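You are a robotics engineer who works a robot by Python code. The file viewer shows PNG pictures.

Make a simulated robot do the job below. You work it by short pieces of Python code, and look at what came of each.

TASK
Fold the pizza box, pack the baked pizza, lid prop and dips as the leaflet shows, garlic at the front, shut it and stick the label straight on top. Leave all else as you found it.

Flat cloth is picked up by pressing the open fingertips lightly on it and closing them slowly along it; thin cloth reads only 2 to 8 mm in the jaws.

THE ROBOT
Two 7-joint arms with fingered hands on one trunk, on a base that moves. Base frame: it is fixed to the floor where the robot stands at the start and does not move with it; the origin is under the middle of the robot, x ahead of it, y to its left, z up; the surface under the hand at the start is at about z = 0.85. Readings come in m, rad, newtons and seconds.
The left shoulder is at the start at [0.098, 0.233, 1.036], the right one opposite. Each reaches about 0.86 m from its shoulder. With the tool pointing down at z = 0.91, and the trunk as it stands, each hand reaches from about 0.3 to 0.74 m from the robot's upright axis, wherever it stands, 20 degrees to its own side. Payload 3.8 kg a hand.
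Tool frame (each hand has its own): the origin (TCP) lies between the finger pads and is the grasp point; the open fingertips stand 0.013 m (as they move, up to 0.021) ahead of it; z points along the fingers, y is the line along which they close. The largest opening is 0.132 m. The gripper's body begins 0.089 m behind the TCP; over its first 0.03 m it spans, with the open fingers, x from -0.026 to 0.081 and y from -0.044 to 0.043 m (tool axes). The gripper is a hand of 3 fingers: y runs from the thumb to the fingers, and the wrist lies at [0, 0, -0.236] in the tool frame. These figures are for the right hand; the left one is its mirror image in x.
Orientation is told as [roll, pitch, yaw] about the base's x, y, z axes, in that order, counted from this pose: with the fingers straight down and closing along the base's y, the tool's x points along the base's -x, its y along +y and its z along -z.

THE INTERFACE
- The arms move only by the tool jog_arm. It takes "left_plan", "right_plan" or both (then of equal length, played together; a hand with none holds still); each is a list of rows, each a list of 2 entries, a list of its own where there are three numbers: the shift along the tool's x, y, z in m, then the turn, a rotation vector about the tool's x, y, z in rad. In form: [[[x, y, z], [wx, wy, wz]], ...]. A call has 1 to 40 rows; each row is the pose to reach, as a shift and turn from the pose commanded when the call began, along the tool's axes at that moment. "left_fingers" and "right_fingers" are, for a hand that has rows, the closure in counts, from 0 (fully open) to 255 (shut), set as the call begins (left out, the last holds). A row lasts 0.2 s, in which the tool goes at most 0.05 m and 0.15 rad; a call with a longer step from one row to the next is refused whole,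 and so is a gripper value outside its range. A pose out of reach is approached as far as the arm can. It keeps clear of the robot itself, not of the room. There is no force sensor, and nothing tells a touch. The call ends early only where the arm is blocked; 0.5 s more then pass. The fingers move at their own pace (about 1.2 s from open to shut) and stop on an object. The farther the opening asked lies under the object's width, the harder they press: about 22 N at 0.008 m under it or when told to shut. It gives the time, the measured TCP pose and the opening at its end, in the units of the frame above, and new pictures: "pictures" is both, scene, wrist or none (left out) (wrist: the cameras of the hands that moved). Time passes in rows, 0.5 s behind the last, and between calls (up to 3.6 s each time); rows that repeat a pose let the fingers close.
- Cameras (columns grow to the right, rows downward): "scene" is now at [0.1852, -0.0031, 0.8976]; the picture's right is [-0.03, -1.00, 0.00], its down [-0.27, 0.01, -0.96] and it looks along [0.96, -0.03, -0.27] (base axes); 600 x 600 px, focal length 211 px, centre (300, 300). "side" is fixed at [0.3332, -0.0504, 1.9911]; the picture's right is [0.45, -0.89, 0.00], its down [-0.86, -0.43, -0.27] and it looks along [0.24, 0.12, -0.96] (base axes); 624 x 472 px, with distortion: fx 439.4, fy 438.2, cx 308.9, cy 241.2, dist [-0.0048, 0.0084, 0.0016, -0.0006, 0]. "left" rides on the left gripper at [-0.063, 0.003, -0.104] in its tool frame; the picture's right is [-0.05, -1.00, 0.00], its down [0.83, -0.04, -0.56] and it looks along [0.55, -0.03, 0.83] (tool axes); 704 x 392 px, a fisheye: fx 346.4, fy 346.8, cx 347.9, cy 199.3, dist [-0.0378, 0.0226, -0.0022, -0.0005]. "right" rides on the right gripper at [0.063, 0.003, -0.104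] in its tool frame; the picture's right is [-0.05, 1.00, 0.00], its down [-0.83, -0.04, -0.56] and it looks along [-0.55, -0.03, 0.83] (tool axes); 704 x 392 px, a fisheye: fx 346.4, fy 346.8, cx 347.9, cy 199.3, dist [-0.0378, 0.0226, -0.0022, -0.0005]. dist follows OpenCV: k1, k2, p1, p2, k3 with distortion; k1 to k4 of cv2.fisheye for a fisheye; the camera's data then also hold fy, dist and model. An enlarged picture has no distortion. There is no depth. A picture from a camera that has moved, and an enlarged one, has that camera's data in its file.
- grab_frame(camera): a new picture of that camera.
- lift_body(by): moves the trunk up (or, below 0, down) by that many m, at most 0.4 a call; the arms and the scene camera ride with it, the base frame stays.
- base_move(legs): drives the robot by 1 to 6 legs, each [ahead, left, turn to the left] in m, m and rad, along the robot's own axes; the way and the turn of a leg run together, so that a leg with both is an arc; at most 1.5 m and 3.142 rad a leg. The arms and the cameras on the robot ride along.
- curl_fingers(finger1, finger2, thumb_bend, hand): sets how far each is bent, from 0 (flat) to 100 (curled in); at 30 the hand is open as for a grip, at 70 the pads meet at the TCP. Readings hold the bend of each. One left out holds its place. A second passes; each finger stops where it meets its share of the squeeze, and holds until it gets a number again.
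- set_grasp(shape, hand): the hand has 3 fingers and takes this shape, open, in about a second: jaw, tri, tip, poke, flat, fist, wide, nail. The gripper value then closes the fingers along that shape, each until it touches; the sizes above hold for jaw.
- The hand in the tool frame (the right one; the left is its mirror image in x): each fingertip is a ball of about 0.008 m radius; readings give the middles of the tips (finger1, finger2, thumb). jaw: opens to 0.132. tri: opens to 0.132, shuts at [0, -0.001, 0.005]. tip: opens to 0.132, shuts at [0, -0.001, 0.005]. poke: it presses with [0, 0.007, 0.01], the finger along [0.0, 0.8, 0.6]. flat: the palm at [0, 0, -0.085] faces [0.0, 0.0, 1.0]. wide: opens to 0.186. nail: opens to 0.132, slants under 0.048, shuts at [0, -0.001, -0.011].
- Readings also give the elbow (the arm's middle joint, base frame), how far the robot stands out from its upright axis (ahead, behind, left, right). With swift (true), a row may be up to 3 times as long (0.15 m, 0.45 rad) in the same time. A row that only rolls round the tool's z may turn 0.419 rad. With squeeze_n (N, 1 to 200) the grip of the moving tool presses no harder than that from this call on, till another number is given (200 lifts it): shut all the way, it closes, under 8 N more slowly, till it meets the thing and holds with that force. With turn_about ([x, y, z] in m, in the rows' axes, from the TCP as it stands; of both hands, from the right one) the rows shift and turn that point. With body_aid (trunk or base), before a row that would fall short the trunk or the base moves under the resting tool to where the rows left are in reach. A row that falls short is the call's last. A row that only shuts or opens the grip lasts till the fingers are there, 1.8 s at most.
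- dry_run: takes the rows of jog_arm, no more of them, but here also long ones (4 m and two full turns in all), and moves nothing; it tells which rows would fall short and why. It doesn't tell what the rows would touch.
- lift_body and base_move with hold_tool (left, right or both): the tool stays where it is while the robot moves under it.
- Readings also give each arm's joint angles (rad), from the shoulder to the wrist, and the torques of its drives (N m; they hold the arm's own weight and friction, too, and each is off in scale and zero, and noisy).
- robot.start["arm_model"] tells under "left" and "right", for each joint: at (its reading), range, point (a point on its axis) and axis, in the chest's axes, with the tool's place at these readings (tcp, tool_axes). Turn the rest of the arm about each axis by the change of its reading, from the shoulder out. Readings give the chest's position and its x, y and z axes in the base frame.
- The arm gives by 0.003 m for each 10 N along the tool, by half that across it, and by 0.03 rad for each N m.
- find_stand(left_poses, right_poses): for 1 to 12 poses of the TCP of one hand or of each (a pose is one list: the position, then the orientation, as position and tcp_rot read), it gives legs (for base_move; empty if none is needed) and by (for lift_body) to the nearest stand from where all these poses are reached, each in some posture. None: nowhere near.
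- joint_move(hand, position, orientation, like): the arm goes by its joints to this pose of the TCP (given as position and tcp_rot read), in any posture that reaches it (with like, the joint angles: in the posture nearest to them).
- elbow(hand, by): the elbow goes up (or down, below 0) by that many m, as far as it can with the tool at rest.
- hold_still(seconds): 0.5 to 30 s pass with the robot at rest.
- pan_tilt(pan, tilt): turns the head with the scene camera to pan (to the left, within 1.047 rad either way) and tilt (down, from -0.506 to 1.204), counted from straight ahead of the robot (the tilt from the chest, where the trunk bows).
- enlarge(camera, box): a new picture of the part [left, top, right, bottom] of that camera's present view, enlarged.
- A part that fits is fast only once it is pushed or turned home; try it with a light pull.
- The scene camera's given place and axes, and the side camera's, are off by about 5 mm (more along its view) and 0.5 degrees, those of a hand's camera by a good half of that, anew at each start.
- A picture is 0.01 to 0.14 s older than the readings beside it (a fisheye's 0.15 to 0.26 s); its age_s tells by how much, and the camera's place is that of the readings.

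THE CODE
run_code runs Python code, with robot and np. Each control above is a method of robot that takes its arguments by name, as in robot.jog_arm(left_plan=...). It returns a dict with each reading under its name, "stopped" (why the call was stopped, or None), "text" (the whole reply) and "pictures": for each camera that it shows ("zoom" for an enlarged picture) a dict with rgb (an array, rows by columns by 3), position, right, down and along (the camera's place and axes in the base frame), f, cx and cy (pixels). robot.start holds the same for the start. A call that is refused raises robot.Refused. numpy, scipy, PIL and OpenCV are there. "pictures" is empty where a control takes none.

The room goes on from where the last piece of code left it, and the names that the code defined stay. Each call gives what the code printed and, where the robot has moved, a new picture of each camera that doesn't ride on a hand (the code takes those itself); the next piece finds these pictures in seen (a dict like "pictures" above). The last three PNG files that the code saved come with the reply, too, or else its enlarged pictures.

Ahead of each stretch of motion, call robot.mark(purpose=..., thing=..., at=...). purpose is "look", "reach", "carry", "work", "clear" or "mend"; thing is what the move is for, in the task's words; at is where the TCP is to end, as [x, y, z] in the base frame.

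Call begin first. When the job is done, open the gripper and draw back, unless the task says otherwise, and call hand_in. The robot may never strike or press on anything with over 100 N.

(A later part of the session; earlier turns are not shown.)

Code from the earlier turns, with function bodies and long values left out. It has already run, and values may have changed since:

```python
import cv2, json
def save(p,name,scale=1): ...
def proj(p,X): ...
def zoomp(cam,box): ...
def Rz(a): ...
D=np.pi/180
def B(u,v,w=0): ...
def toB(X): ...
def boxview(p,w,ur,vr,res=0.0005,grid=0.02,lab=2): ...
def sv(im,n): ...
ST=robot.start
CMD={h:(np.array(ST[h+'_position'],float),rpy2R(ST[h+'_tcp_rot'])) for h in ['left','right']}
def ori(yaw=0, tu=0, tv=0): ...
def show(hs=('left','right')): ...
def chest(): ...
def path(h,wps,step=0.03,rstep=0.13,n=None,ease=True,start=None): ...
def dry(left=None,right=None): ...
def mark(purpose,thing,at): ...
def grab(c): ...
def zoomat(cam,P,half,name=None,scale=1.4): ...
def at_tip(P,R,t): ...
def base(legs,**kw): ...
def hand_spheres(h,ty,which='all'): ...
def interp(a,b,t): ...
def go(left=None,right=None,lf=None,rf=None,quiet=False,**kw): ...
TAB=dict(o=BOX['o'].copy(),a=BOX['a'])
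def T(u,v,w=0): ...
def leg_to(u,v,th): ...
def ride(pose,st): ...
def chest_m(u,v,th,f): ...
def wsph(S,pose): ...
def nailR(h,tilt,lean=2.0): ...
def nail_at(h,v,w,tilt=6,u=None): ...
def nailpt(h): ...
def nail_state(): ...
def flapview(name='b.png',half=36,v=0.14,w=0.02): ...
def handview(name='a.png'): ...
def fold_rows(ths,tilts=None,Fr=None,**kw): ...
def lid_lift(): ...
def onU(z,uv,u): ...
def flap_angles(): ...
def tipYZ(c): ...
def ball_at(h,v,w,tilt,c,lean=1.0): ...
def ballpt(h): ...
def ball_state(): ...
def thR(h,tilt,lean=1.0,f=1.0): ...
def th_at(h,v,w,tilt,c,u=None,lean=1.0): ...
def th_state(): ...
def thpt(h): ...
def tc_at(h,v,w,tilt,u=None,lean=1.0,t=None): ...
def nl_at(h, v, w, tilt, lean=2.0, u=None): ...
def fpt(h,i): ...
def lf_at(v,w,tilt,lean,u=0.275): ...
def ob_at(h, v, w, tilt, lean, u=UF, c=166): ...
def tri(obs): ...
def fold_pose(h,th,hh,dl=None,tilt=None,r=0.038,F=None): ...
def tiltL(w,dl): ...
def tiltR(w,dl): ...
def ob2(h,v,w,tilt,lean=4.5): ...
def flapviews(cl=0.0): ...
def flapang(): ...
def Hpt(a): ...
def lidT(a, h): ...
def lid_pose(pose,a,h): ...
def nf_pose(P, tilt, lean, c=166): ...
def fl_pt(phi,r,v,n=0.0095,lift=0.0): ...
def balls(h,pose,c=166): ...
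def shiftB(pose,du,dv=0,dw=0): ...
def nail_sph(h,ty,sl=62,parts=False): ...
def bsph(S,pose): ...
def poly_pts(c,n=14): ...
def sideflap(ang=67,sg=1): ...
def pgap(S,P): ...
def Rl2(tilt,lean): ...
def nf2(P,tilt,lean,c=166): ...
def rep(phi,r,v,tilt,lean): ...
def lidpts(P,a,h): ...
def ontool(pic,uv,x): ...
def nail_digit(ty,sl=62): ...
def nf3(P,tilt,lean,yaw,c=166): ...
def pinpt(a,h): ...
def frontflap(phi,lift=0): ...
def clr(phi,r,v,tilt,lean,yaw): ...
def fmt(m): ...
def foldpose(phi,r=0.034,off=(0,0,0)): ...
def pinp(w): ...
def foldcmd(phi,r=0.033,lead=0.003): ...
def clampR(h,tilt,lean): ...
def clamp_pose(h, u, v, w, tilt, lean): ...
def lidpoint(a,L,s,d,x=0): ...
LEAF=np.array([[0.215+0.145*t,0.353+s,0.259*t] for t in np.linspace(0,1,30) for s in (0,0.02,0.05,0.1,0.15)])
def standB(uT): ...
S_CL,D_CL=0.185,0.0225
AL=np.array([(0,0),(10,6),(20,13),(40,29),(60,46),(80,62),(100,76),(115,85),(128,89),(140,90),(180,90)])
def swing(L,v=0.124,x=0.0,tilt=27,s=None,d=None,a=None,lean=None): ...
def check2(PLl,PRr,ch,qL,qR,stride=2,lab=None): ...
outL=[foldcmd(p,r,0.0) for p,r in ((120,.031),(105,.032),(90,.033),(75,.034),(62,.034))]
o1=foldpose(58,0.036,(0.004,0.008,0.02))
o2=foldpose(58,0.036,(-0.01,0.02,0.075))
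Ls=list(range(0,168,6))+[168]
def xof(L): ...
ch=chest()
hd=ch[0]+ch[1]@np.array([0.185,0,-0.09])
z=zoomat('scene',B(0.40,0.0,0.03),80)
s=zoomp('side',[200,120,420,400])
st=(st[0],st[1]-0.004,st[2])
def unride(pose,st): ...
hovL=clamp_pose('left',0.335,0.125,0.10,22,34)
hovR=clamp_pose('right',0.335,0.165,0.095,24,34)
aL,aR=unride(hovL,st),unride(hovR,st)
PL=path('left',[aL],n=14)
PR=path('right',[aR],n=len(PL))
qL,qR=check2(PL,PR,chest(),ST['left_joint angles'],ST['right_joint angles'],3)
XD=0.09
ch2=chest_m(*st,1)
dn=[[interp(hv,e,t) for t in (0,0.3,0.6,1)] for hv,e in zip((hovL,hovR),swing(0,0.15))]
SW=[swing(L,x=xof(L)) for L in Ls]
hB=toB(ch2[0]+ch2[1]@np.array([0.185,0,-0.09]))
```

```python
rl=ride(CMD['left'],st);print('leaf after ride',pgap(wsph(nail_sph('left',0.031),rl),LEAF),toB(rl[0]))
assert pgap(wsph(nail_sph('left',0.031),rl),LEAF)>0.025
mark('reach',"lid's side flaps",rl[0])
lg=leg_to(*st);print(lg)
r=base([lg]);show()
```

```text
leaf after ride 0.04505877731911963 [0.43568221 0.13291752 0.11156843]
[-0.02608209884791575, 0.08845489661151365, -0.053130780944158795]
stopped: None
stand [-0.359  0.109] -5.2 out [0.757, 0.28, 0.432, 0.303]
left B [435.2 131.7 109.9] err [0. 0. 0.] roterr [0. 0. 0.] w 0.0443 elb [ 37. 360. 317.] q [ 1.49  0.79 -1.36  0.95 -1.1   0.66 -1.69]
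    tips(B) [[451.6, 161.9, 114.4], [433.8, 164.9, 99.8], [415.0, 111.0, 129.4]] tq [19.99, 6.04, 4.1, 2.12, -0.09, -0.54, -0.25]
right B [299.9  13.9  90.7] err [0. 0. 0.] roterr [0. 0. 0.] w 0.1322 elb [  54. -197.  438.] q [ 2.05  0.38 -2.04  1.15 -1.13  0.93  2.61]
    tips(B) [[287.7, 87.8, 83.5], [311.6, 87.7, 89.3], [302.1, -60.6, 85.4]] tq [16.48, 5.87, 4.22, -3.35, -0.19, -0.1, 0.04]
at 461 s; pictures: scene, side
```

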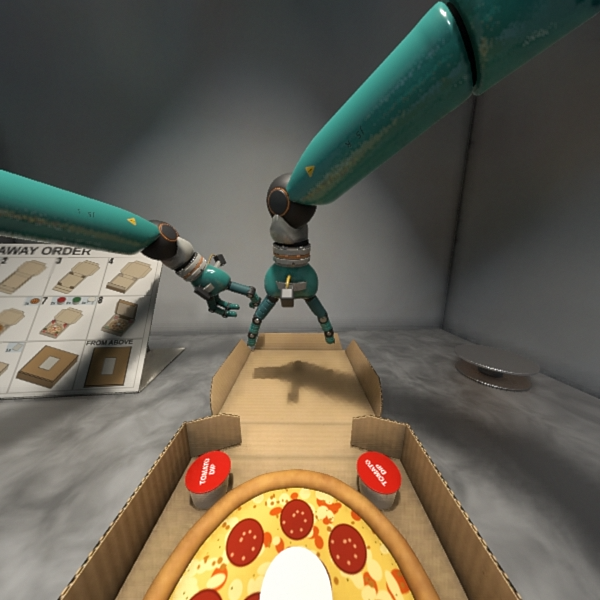

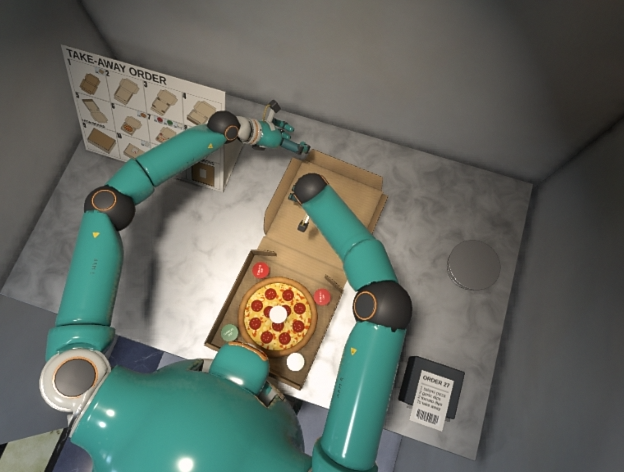

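```python
U0=0.183+S_CL
wl=[clamp_pose('left',0.345,0.125,0.10,21,36),clamp_pose('left',0.358,0.150,0.062,22,38),clamp_pose('left',U0-0.002,0.154,0.040,23,38),clamp_pose('left',U0,0.151,0.0265,24,37)]
wr=[clamp_pose('right',0.345,0.135,0.095,22,36),clamp_pose('right',0.358,0.155,0.062,24,37),clamp_pose('right',U0-0.003,0.157,0.038,25,37),clamp_pose('right',U0-0.002,0.154,0.0235,25,37)]
PL=path('left',wl[:1],n=14,ease=False);PR=path('right',wr[:1],n=len(PL),ease=False)
n=max(len(PL),len(PR));PL=path('left',wl[:1],n=n,ease=False);PR=path('right',wr[:1],n=n,ease=False)
PL+=path('left',wl[1:],n=7,start=wl[0]);PR+=path('right',wr[1:],n=7,start=wr[0])
check2(PL,PR,chest(),ST['left_joint angles'],ST['right_joint angles'],2)
lid=np.vstack([sideflap(67,1),sideflap(67,-1),sideflap(67,1)-[0.07,0,0],sideflap(67,-1)-[0.07,0,0],frontflap(66)])
print([round(pgap(bsph(hand_spheres('left',0.074),p),lid)*1e3) for p in PL]);print([round(pgap(bsph(hand_spheres('right',0.074),p),lid)*1e3) for p in PR])
dry(left=PL,right=PR)
```

```text
0 R e0.000 d0.549 [-0.04 -0.12  0.44] [ 2.1  0.4 -2.   1.2 -1.2  0.9  2.5] | L e0.000 d0.576 [-0.    0.45  0.33] [ 1.5  0.8 -1.4  1.  -1.1  0.6 -1.5] gap 0.077 body 0.083 minv -0.178 leaf 0.051
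2 R e0.000 d0.536 [-0.04 -0.14  0.45] [ 2.1  0.5 -2.1  1.3 -1.3  0.8  2.4] | L e0.000 d0.563 [-0.    0.46  0.34] [ 1.6  0.9 -1.5  1.1 -1.1  0.5 -1.1] gap 0.101 body 0.093 minv -0.197 leaf 0.058
4 R e0.000 d0.524 [-0.05 -0.17  0.46] [ 2.1  0.6 -2.1  1.4 -1.4  0.7  2.3] | L e0.000 d0.551 [-0.01  0.46  0.36] [ 1.6  0.9 -1.7  1.2 -1.2  0.4 -0.7] gap 0.129 body 0.104 minv -0.220 leaf 0.063
6 R e0.000 d0.515 [-0.05 -0.19  0.46] [ 2.1  0.6 -2.1  1.4 -1.5  0.6  2.1] | L e0.000 d0.541 [-0.01  0.46  0.39] [ 1.7  0.9 -1.8  1.3 -1.2  0.4 -0.3] gap 0.164 body 0.115 minv -0.246 leaf 0.052
8 R e0.000 d0.510 [-0.06 -0.22  0.46] [ 2.1  0.7 -2.1  1.4 -1.5  0.6  1.9] | L e0.000 d0.534 [-0.01  0.45  0.41] [ 1.8  0.9 -2.   1.3 -1.3  0.3  0.1] gap 0.193 body 0.128 minv -0.272 leaf 0.042
10 R e0.000 d0.510 [-0.07 -0.25  0.46] [ 2.   0.8 -2.1  1.4 -1.5  0.5  1.6] | L e0.000 d0.528 [-0.01  0.44  0.43] [ 1.9  0.9 -2.1  1.3 -1.2  0.3  0.5] gap 0.209 body 0.142 minv -0.300 leaf 0.038
12 R e0.000 d0.517 [-0.08 -0.28  0.44] [ 1.9  0.9 -2.1  1.4 -1.5  0.4  1.2] | L e0.000 d0.526 [-0.01  0.43  0.45] [ 2.   0.9 -2.2  1.3 -1.2  0.3  0.7] gap 0.229 body 0.151 minv -0.329 leaf 0.041
14 R e0.000 d0.526 [-0.08 -0.3   0.42] [ 1.9  0.9 -2.   1.3 -1.4  0.4  0.9] | L e0.000 d0.526 [-0.01  0.43  0.45] [ 2.   0.9 -2.2  1.3 -1.1  0.3  0.8] gap 0.255 body 0.151 minv -0.347 leaf 0.036
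16 R e0.000 d0.535 [-0.08 -0.3   0.4 ] [ 1.8  0.9 -1.9  1.3 -1.3  0.4  0.9] | L e0.000 d0.532 [-0.01  0.43  0.43] [ 1.9  0.9 -2.2  1.3 -1.2  0.3  0.8] gap 0.280 body 0.156 minv -0.353 leaf 0.016
18 R e0.000 d0.547 [-0.08 -0.3   0.38] [ 1.7  0.9 -1.9  1.2 -1.3  0.3  0.8] | L e0.000 d0.544 [-0.    0.44  0.41] [ 1.8  0.9 -2.1  1.2 -1.1  0.2  0.7] gap 0.291 body 0.161 minv -0.353 leaf 0.007
20 R e0.000 d0.553 [-0.07 -0.3   0.37] [ 1.7  0.9 -1.9  1.2 -1.3  0.3  0.8] | L e0.000 d0.556 [0.   0.44 0.38] [ 1.7  0.8 -2.   1.2 -1.1  0.3  0.6] gap 0.285 body 0.165 minv -0.348 leaf 0.016
[54, 50, 48, 45, 41, 37, 33, 30, 28, 28, 30, 35, 37, 40, 35, 29, 20, 10, 3, 3, 5]
[69, 67, 64, 64, 65, 69, 74, 80, 78, 62, 48, 37, 33, 38, 34, 28, 20, 11, 6, 7, 9]
dry: every row is in reach
at 461 s; pictures: scene, side
```

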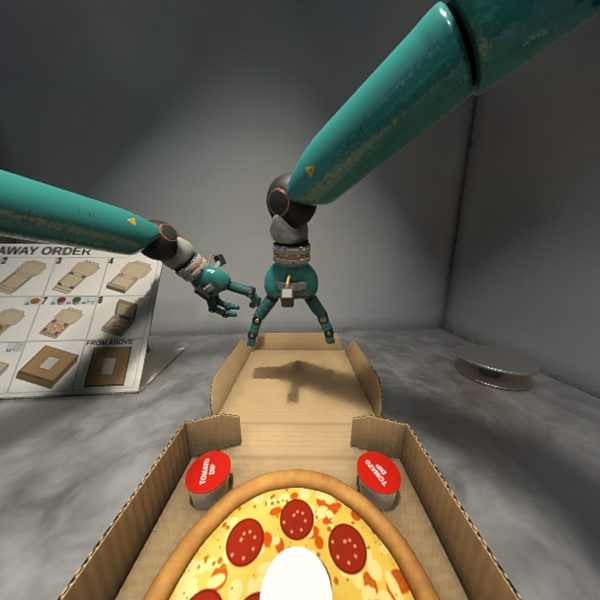

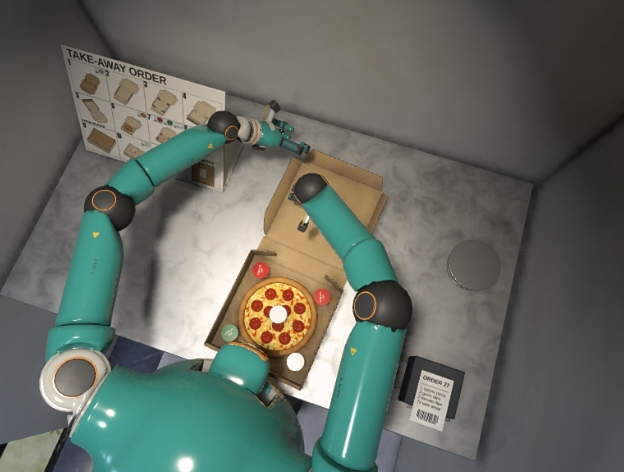

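```python
wl=[clamp_pose('left',0.345,0.125,0.10,15,36),clamp_pose('left',0.358,0.150,0.062,14,38),clamp_pose('left',U0-0.002,0.155,0.040,15,38),clamp_pose('left',U0,0.153,0.0265,16,37)]
PL=path('left',wl[:1],n=n,ease=False);assert len(PL)==n
PL+=path('left',wl[1:],n=7,start=wl[0])
print([round(pgap(bsph(hand_spheres('left',0.074),p),lid)*1e3) for p in PL]);lf_=[round(pgap(wsph(hand_spheres('left',0.074),p),LEAF)*1e3) for p in PL];print(lf_)
assert min(lf_)>=18
mark('reach',"lid's side flaps",PL[-1][0])
go(left=PL,right=PR,lf=0)
z1=zoomat('scene',B(U0,0.14,0.03),36);z2=zoomat('scene',B(U0,-0.14,0.03),36);sv(np.hstack([z1['rgb'],z2['rgb']]),'a.png')
sv(np.vstack([grab('left')['rgb'],grab('right')['rgb']]),'b.png')
```

```text
[54, 51, 48, 46, 42, 39, 35, 32, 30, 30, 32, 36, 40, 43, 37, 31, 20, 10, 4, 4, 5]
[53, 59, 61, 65, 69, 64, 58, 54, 51, 49, 49, 51, 54, 58, 50, 41, 32, 24, 19, 19, 22]
left B [424.5 179.1  70.2] err [0.4 1.2 0.4] roterr [-0.  -0.  -0.2] w 0.1313 elb [ 46. 334. 400.] q [ 1.82  0.78 -2.12  1.18 -1.3   0.32  0.86]
    tips(B) [[368.5, 177.0, 19.9], [368.6, 154.2, 26.9], [487.0, 190.3, 110.1]] tq [19.3, 4.77, 3.06, -0.94, -0.39, -0.55, -0.24]
right B [ 418.9 -186.    62.9] err [-3.2 -0.6  0.5] roterr [-0.2 -0.  -0.2] w 0.1322 elb [  36. -381.  363.] q [ 1.66  0.89 -1.88  1.21 -1.31  0.32  0.78]
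    tips(B) [[362.9, -177.0, 13.5], [363.6, -154.5, 23.6], [481.1, -203.8, 100.3]] tq [16.36, 4.88, 5.59, -2.3, -0.06, -0.67, 0.01]
at 466 s; pictures: scene, side, a.png, b.png
```

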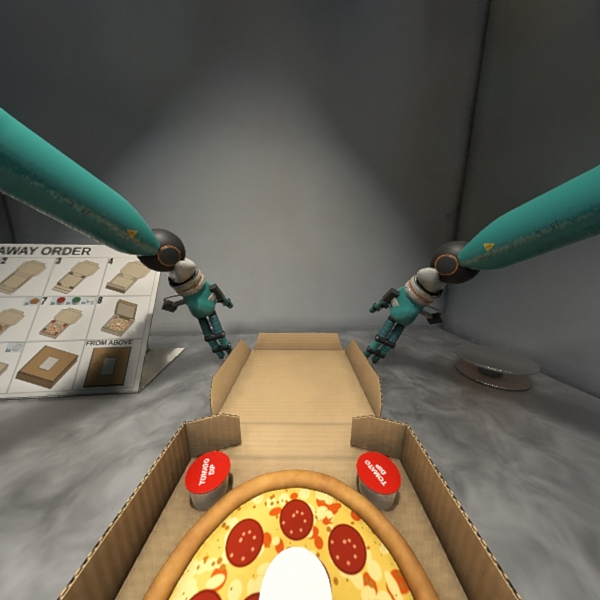

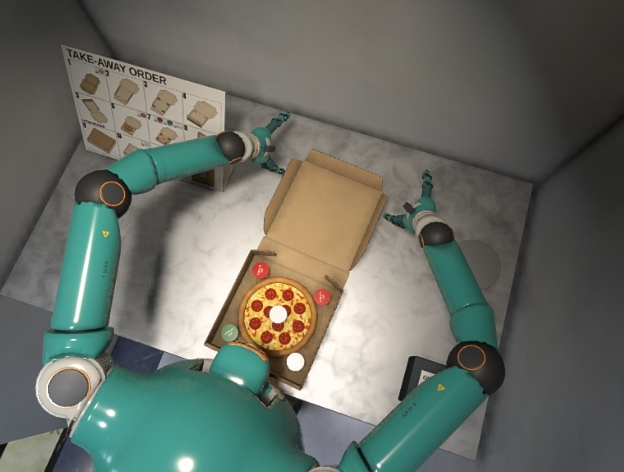

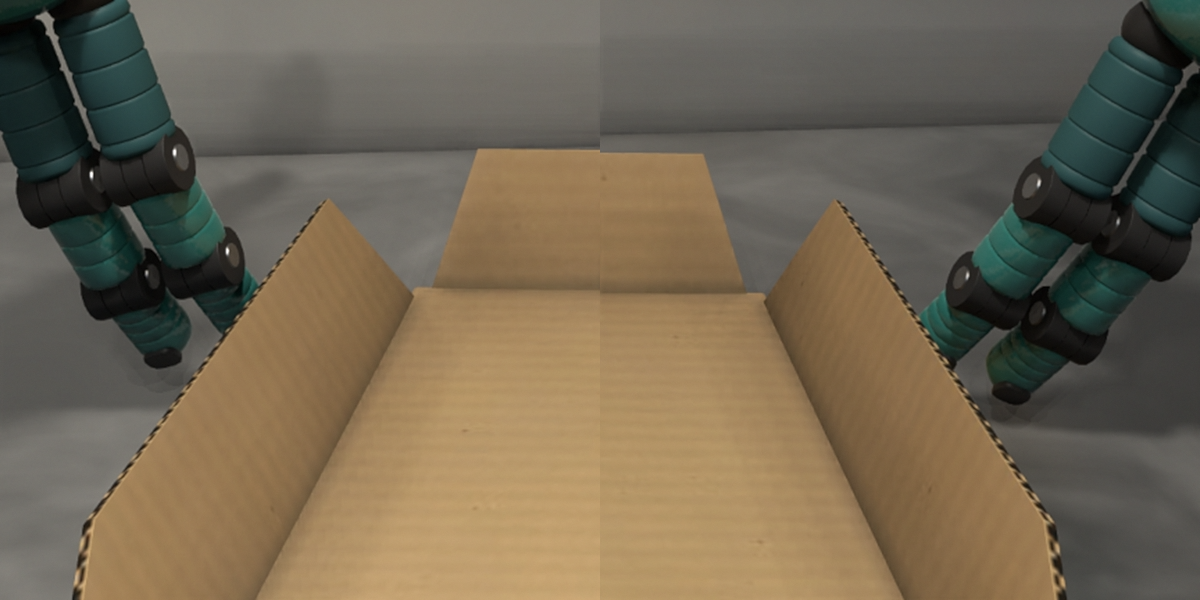

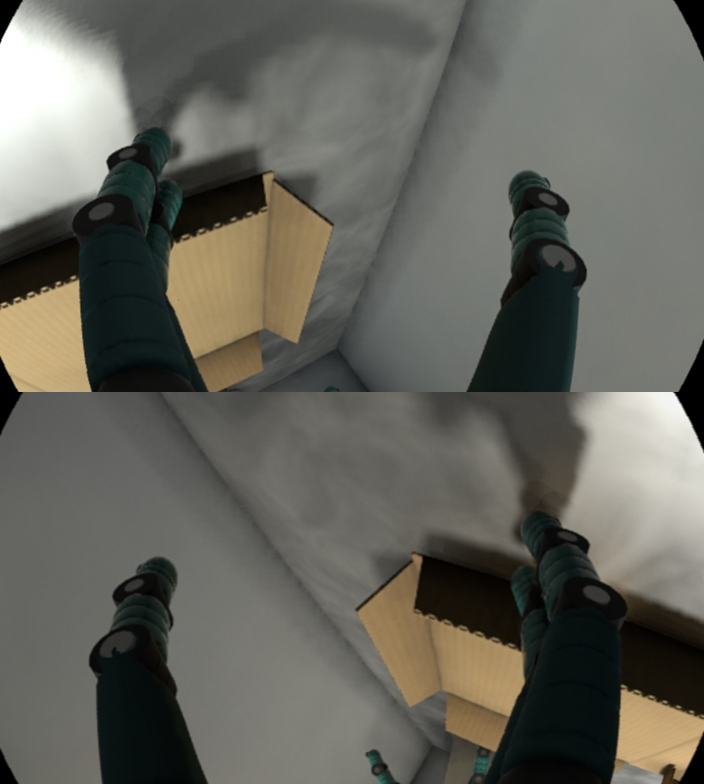

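```python
OFF={'left':np.array([0.0,0.0,0.0]),'right':np.array([0.002,0.0,0.0])}
def sw(L,v,x,tilt=25,**k):
    a,b=swing(L,v,x,tilt,**k);return shiftB(a,*OFF['left']),shiftB(b,*OFF['right'])
eL,eR=sw(0,0.128,0)
mL=clamp_pose('left',U0,0.141,0.0235,22,36);mR=clamp_pose('right',U0+0.001,0.141,0.023,25,36)
PL=path('left',[mL,eL],n=8);PR=path('right',[mR,eR],n=8)
print(min(round(pgap(wsph(hand_spheres('left',0.074),p),LEAF)*1e3) for p in PL))
mark('work',"lid's side flaps",eL[0])
go(left=PL,right=PR)
z=zoomat('scene',B(0.3,0.0,0.03),95);save(z,'a.png',1.8)
sv(np.vstack([grab('left')['rgb'],grab('right')['rgb']]),'b.png')
flapang()
```

```text
22
left B [424.8 162.2  60.7] err [-0.1  3.2 -0.3] roterr [ 0.3  0.2 -0.4] w 0.1317 elb [ 45. 356. 364.] q [ 1.69  0.82 -1.91  1.13 -1.16  0.34  0.66]
    tips(B) [[367.8, 153.1, 12.4], [369.3, 131.9, 22.7], [488.3, 178.6, 97.2]] tq [20.54, 2.31, 4.63, 2.05, 0.21, -1.17, 0.21]
right B [ 423.6 -163.6   61.7] err [-3.3 -4.6  0.7] roterr [-0.7 -0.1  0.5] w 0.1315 elb [  46. -363.  361.] q [ 1.67  0.83 -1.86  1.16 -1.3   0.35  0.77]
    tips(B) [[366.7, -156.1, 13.0], [367.2, -133.6, 22.9], [486.6, -179.8, 98.5]] tq [18.1, 1.86, 7.41, -0.68, 0.51, -1.38, 0.43]
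at 468 s; pictures: scene, side, a.png, b.png, c.png
```

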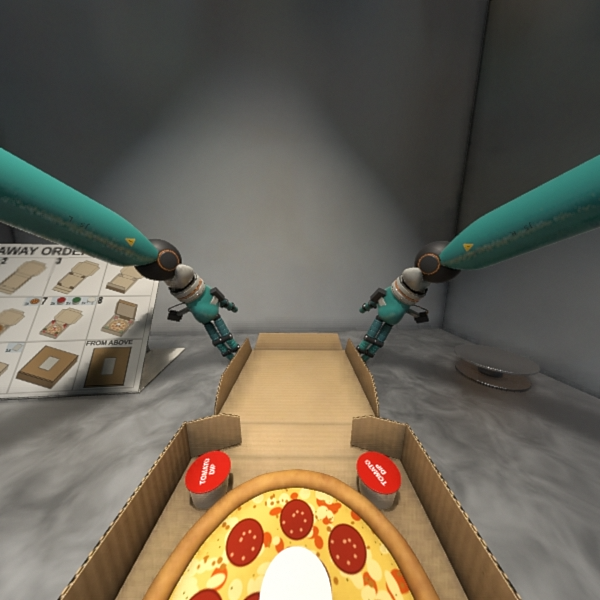

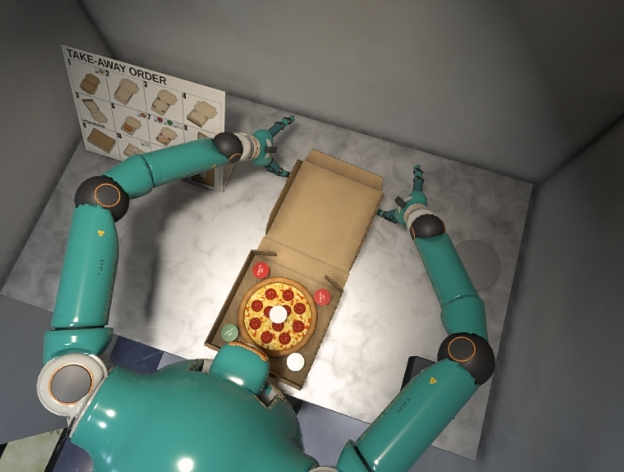

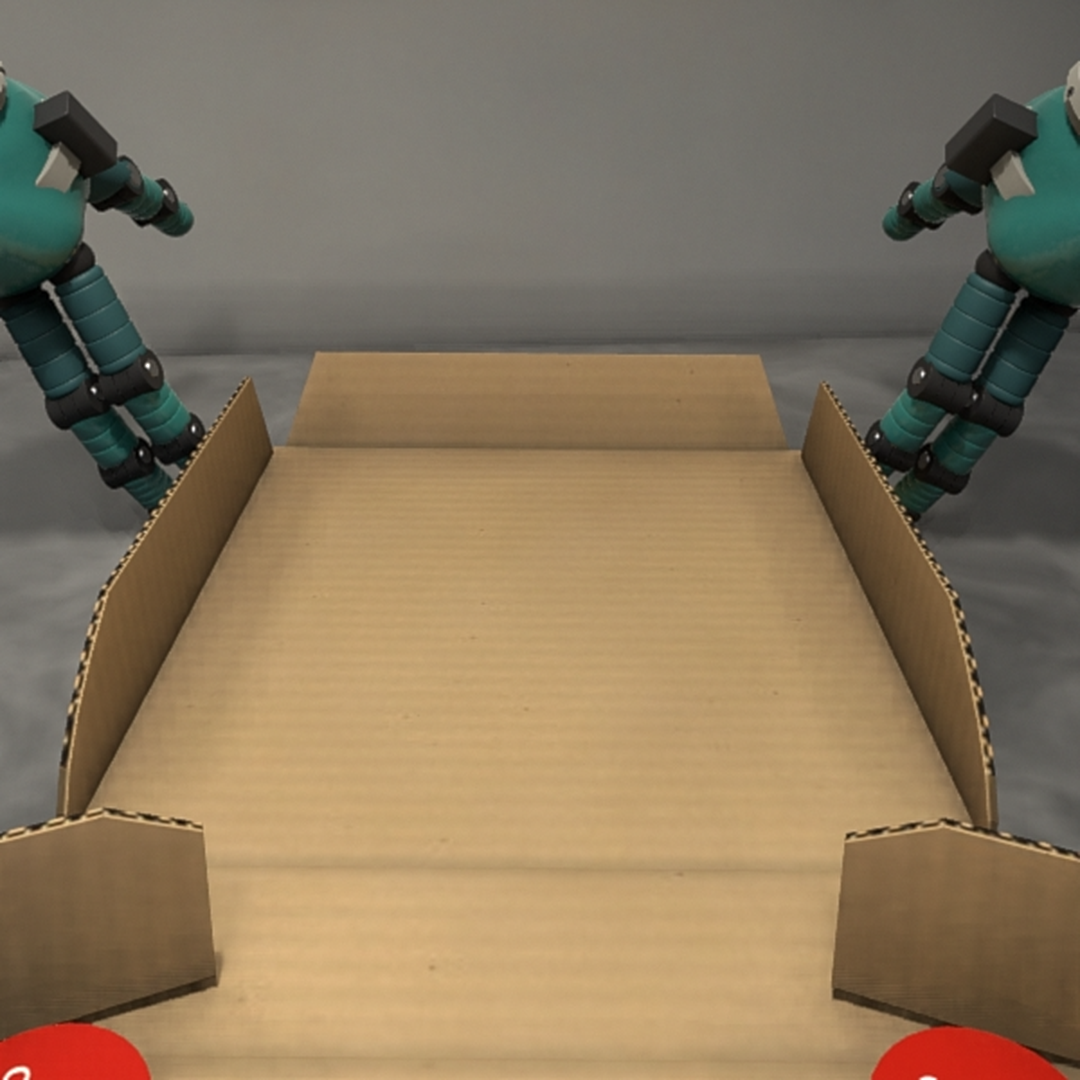

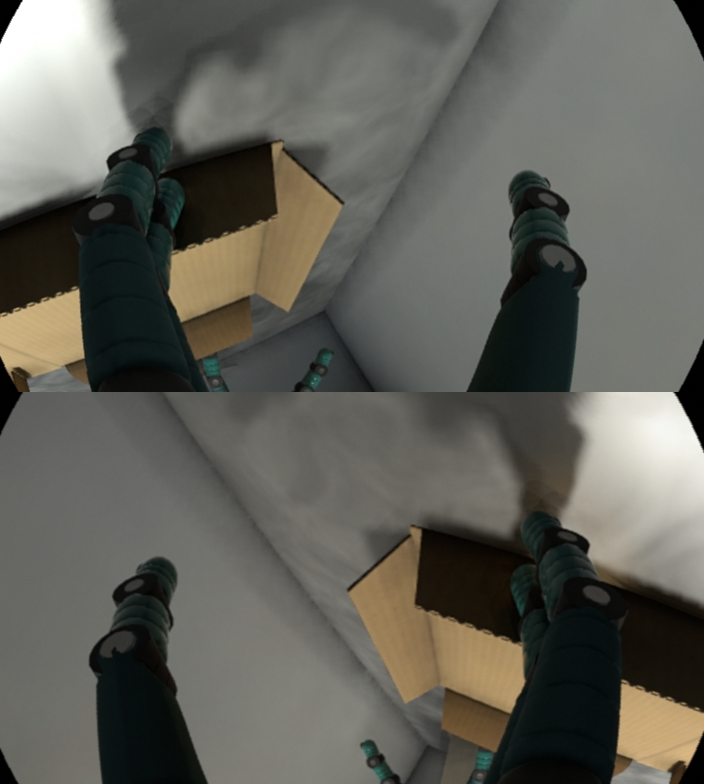

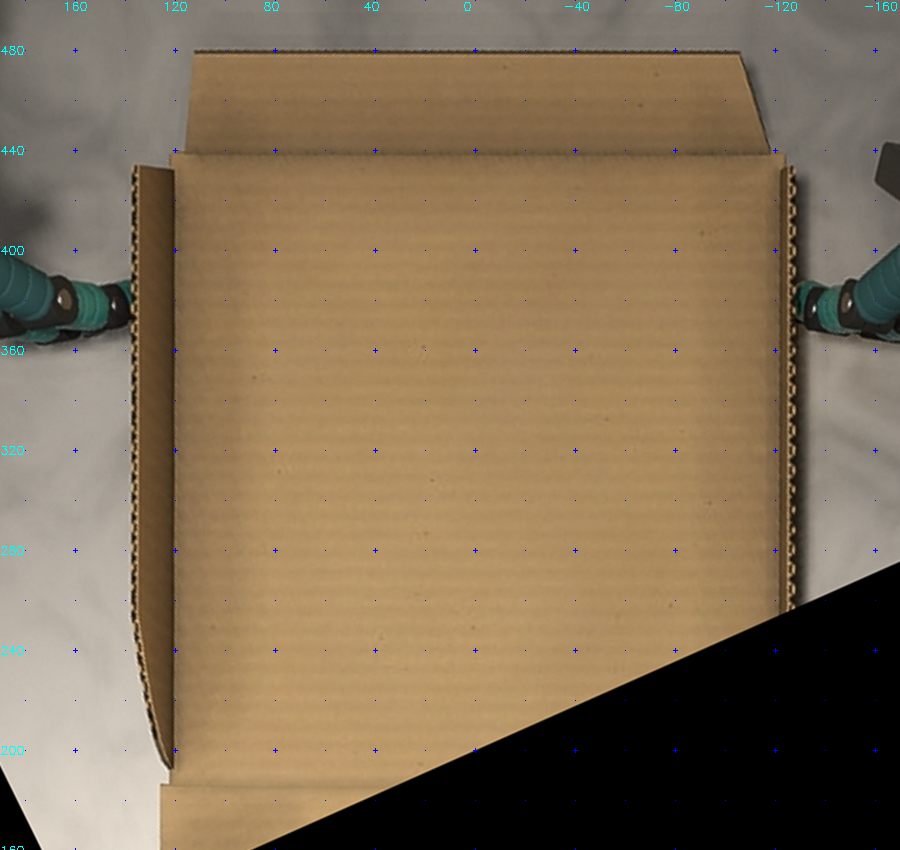

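```python
tt=np.linspace(0,1,15)[1:];ee=tt-0.7*np.sin(2*np.pi*tt)/(2*np.pi)
SW=[sw(24*e,0.127,XD*np.clip((e-0.05)/0.95,0,1)) for e in ee]
PL=[p[0] for p in SW];PR=[p[1] for p in SW]
print(min(round(pgap(wsph(hand_spheres('left',0.074),p),LEAF)*1e3) for p in PL));dry(left=PL,right=PR)
mark('work','lid of the pizza box',PR[-1][0])
go(left=PL,right=PR)
def views(x=XD):
    z=zoomat('scene',B(0.2+x,0.0,0.07),120);save(z,'a.png',1.7)
    sv(np.vstack([grab('left')['rgb'],grab('right')['rgb']]),'b.png')
    s=zoomp('side',[190,110,430,400]);sv(boxview(s,0.056,(-0.2,0.6),(-0.2,0.2),res=0.0008,grid=0.02),'c.png')
views()
```

```text
35
dry: every row is in reach
left B [484.4 162.6 152.2] err [ 0.2  3.  -0.7] roterr [ 0.5  0.3 -0.7] w 0.1318 elb [ 54. 322. 372.] q [ 1.72  0.73 -1.73  0.82 -1.06  0.56  0.45]
    tips(B) [[430.6, 152.4, 100.5], [430.9, 130.6, 110.4], [545.1, 180.3, 192.5]] tq [21.29, 2.43, 4.59, 1.01, 0.48, -1.0, 0.07]
right B [ 484.3 -164.3  153. ] err [-1.9 -4.7  0.1] roterr [-0.9  0.1  0.4] w 0.1311 elb [  53. -333.  371.] q [ 1.71  0.74 -1.68  0.86 -1.17  0.56  0.54]
    tips(B) [[430.6, -155.3, 101.0], [431.2, -132.8, 110.9], [544.4, -182.4, 193.4]] tq [20.0, 2.45, 6.88, -1.01, 0.79, -1.18, 0.39]
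at 471 s; pictures: scene, side, a.png, b.png, c.png
```

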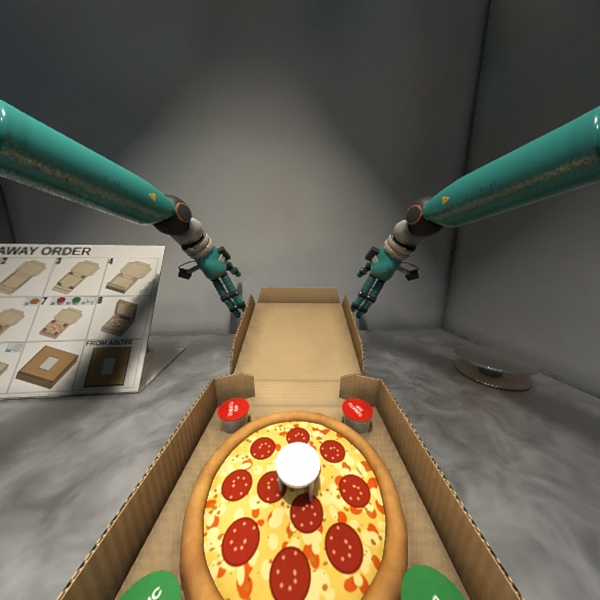

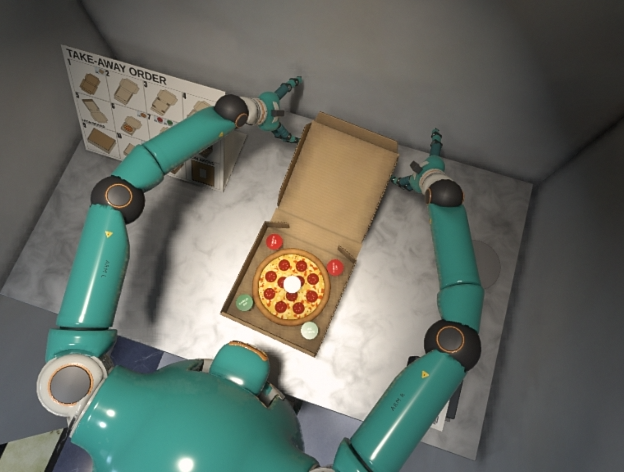

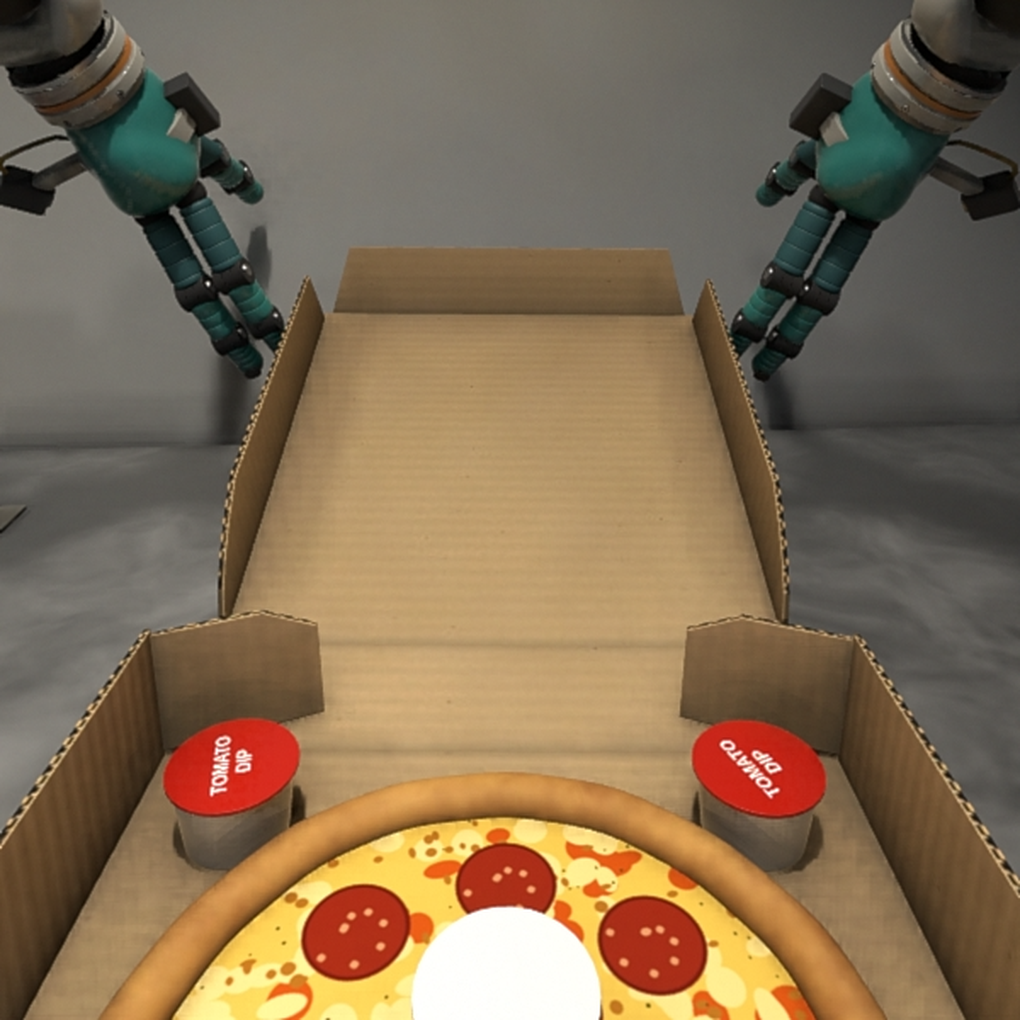

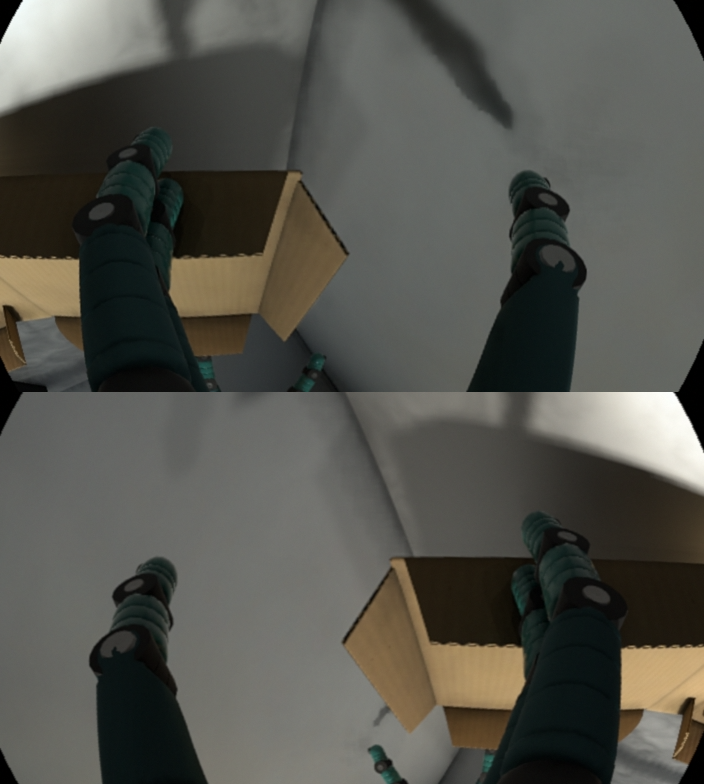

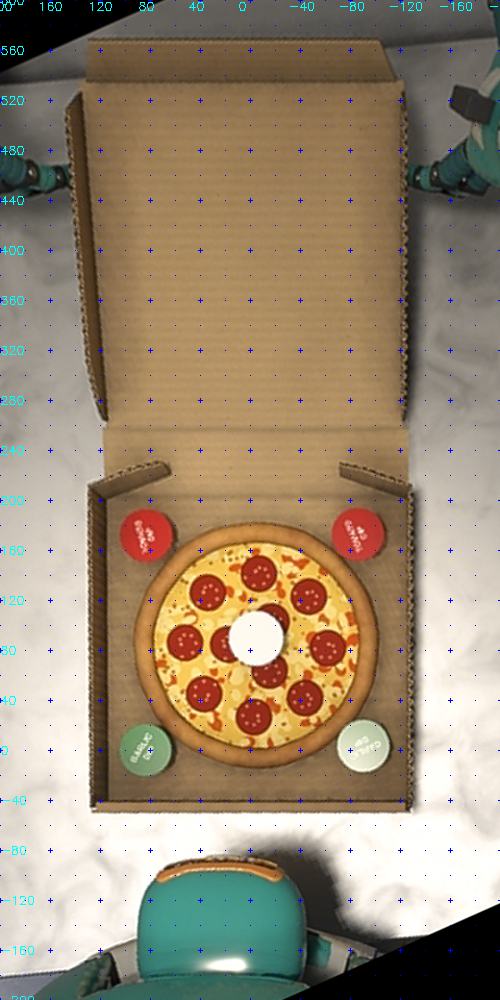

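```python
def model_lines(x,a,L,phs=88,phf=66):
    C=np.array([x+0.129,0.002]);H=C+0.054*np.array([np.cos(a*D),np.sin(a*D)]);e=np.array([np.cos(L*D),np.sin(L*D)]);n=np.array([-e[1],e[0]])
    F=H+0.2525*e;Tp=F+0.0455*(e*np.cos(phf*D)+n*np.sin(phf*D));P=lambda q,v:B(q[0],v,q[1])
    Ln=[[P(C,0.125),P(C,-0.125)],[P(H,0.125),P(H,-0.125)],[P(F,0.1225),P(F,-0.1225)],[P(F,0.117),P(Tp,0.105),P(Tp,-0.105),P(F,-0.117)]]
    for sg in (1,-1):
        pr=[(5,0),(6,7),(12,16.5),(22,25.5),(37,35),(55,45),(245,45),(249,0),(5,0)]
        Ln.append([P(H+s/1e3*e+d/1e3*np.sin(phs*D)*n,sg*(0.1225+d/1e3*np.cos(phs*D))) for s,d in pr])
        Ln.append([B(x+0.127,sg*0.1315,0.054),B(x-0.129,sg*0.1315,0.054)])
    Ln.append([B(x-0.141,0.128,0.058),B(x-0.141,-0.128,0.058)]);Ln.append([B(x-0.129,0.128,0.058),B(x-0.129,-0.128,0.058)])
    return Ln
def overlay(p,Ln,k=1.5):
    im=cv2.resize(p['rgb'],None,fx=k,fy=k,interpolation=cv2.INTER_CUBIC)
    for l in Ln:
        pts=np.vstack([np.linspace(l[i],l[i+1],max(2,int(np.linalg.norm(l[i]-l[i+1])/0.006))) for i in range(len(l)-1)])
        for uv in proj(p,pts):
            if np.isfinite(uv).all() and abs(uv).max()<5000: cv2.circle(im,(int((uv[0]+0.5)*k),int((uv[1]+0.5)*k)),1,(0,255,255),-1)
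    return im
zs=zoomp('side',[205,100,425,370]);zc=zoomat('scene',B(0.29,0,0.07),120)
print(toB(zs['position']),toB(zc['position']))
def solve_from_side(uh,uf,x):
    c=toB(zs['position']);out=[]
    C=np.array([x+0.129,0.002]);best=min(np.arange(0,100,0.25),key=lambda a:abs((lambda H:c[0]+(H[0]-c[0])*(c[2]-0.056)/(c[2]-H[1]))(C+0.054*np.array([np.cos(a*D),np.sin(a*D)]))-uh));return best
sv(overlay(zs,model_lines(0.089,15,24),1.7),'a.png');sv(overlay(zc,model_lines(0.089,15,24),1.7),'b.png')
```

```text
[-0.07249586 -0.12328373  1.1411    ] [-0.08106066 -0.00362248  0.2409    ]
at 471 s; pictures: a.png, b.png
```

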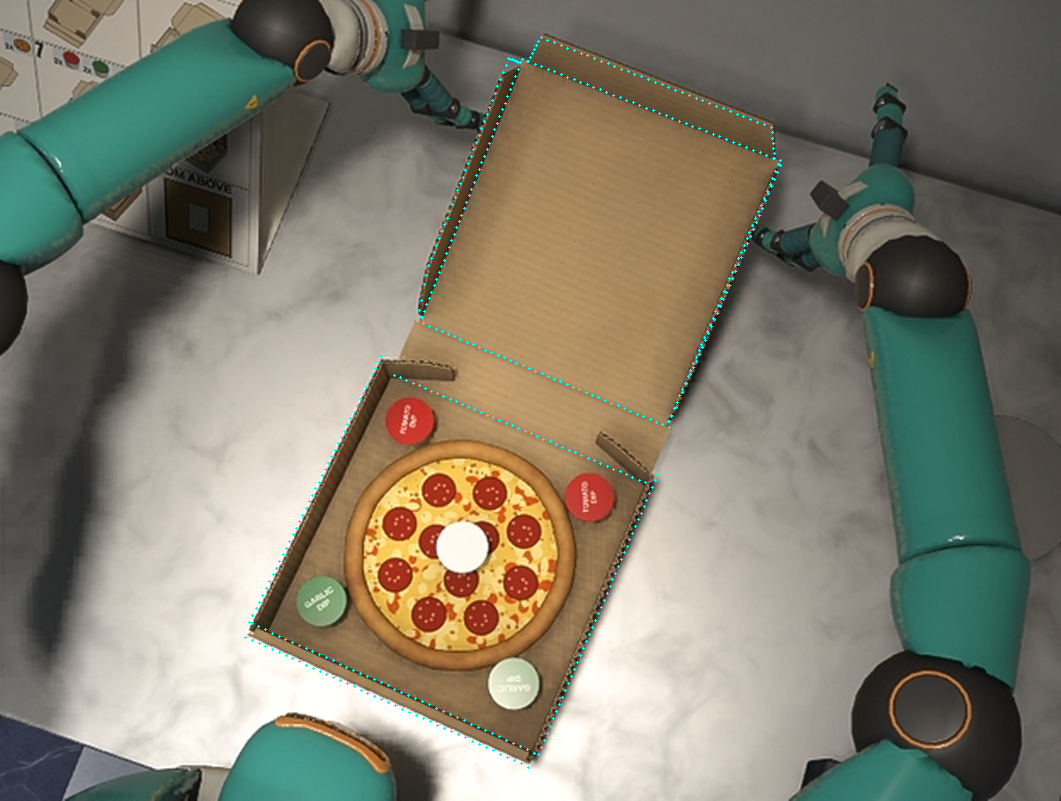

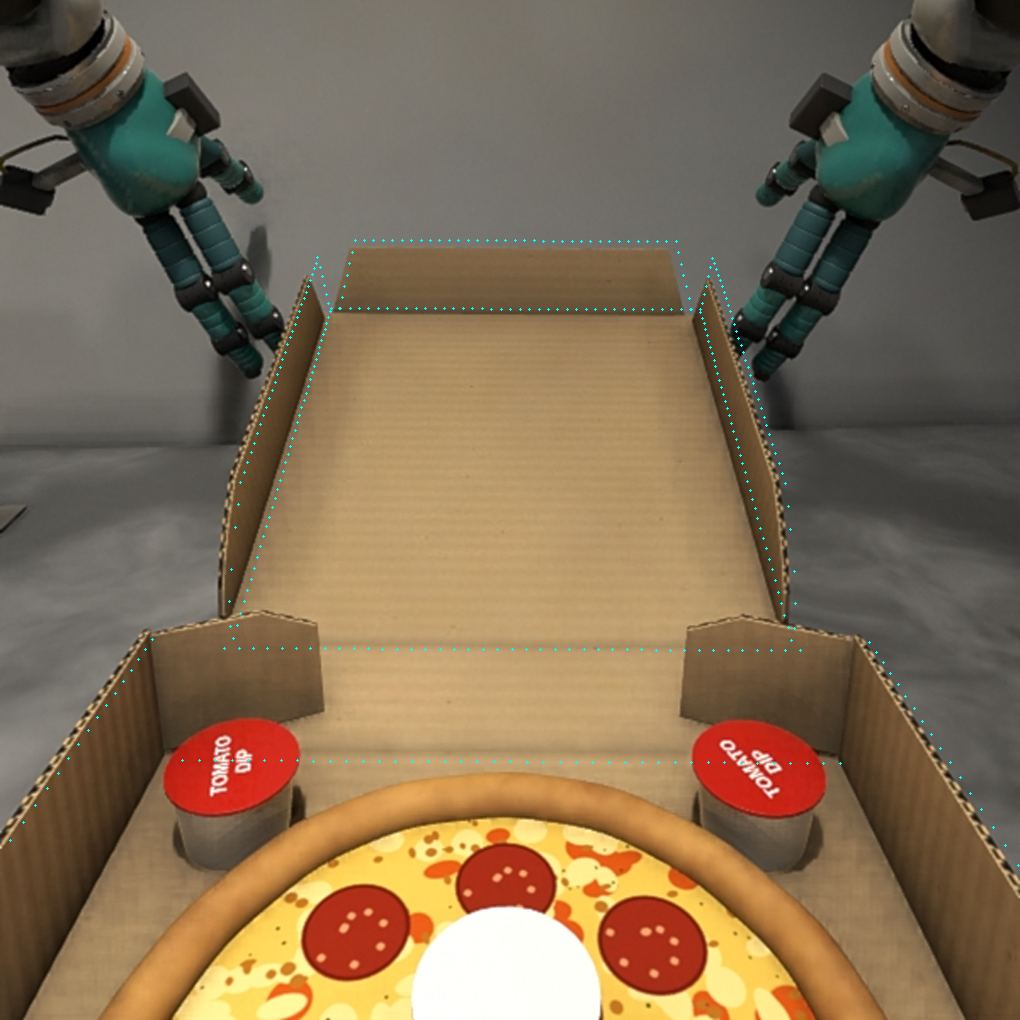

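```python
def swing_to(L0,L1,n,v0,v1,x0,x1,**k):
    tt=np.linspace(0,1,n+1)[1:];ee=tt-0.6*np.sin(2*np.pi*tt)/(2*np.pi)
    SW=[sw(L0+(L1-L0)*e,v0+(v1-v0)*e,x0+(x1-x0)*e,**k) for e in ee]
    return [p[0] for p in SW],[p[1] for p in SW]
def views(x,a,L,phs=88,half=130,at=None):
    global zs,zc
    zs=zoomp('side',[205,100,425,370]);zc=zoomat('scene',B(*(at or (0.13+x,0,0.12))),half)
    sv(overlay(zs,model_lines(x,a,L,phs),1.7),'a.png');sv(overlay(zc,model_lines(x,a,L,phs),1.7),'b.png')
    sv(np.vstack([grab('left')['rgb'],grab('right')['rgb']]),'c.png')
PL,PR=swing_to(24,55,11,0.127,0.127,XD,XD)
print(min(round(pgap(wsph(hand_spheres('left',0.074),p),LEAF)*1e3) for p in PL),max(wsph(hand_spheres('left',0.074),p)[:,0].max() for p in PL))
mark('work','lid of the pizza box',PR[-1][0])
go(left=PL,right=PR);views(0.089,np.interp(55,*AL.T),55)
```

```text
33 0.48519121198138626
left B [411.6 157.2 226.7] err [ 0.4  3.7 -2.7] roterr [ 0.5 -0.  -0.7] w 0.1318 elb [ 30. 352. 435.] q [ 1.88  0.88 -1.7   1.01 -0.98  0.9   0.47]
    tips(B) [[347.3, 153.1, 187.7], [347.5, 131.2, 197.6], [481.0, 168.3, 253.0]] tq [21.56, 1.83, 5.5, 1.87, 0.9, -0.95, 0.27]
right B [ 412.8 -157.6  227. ] err [-0.4 -4.1 -2.4] roterr [-0.5 -0.1  0.3] w 0.1312 elb [  36. -363.  426.] q [ 1.86  0.89 -1.63  1.04 -1.06  0.91  0.54]
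    tips(B) [[348.6, -154.2, 187.9], [349.1, -131.7, 197.8], [481.8, -169.5, 253.2]] tq [18.92, 1.8, 7.42, -1.1, 1.27, -0.99, 0.39]
at 474 s; pictures: scene, side, a.png, b.png, c.png
```

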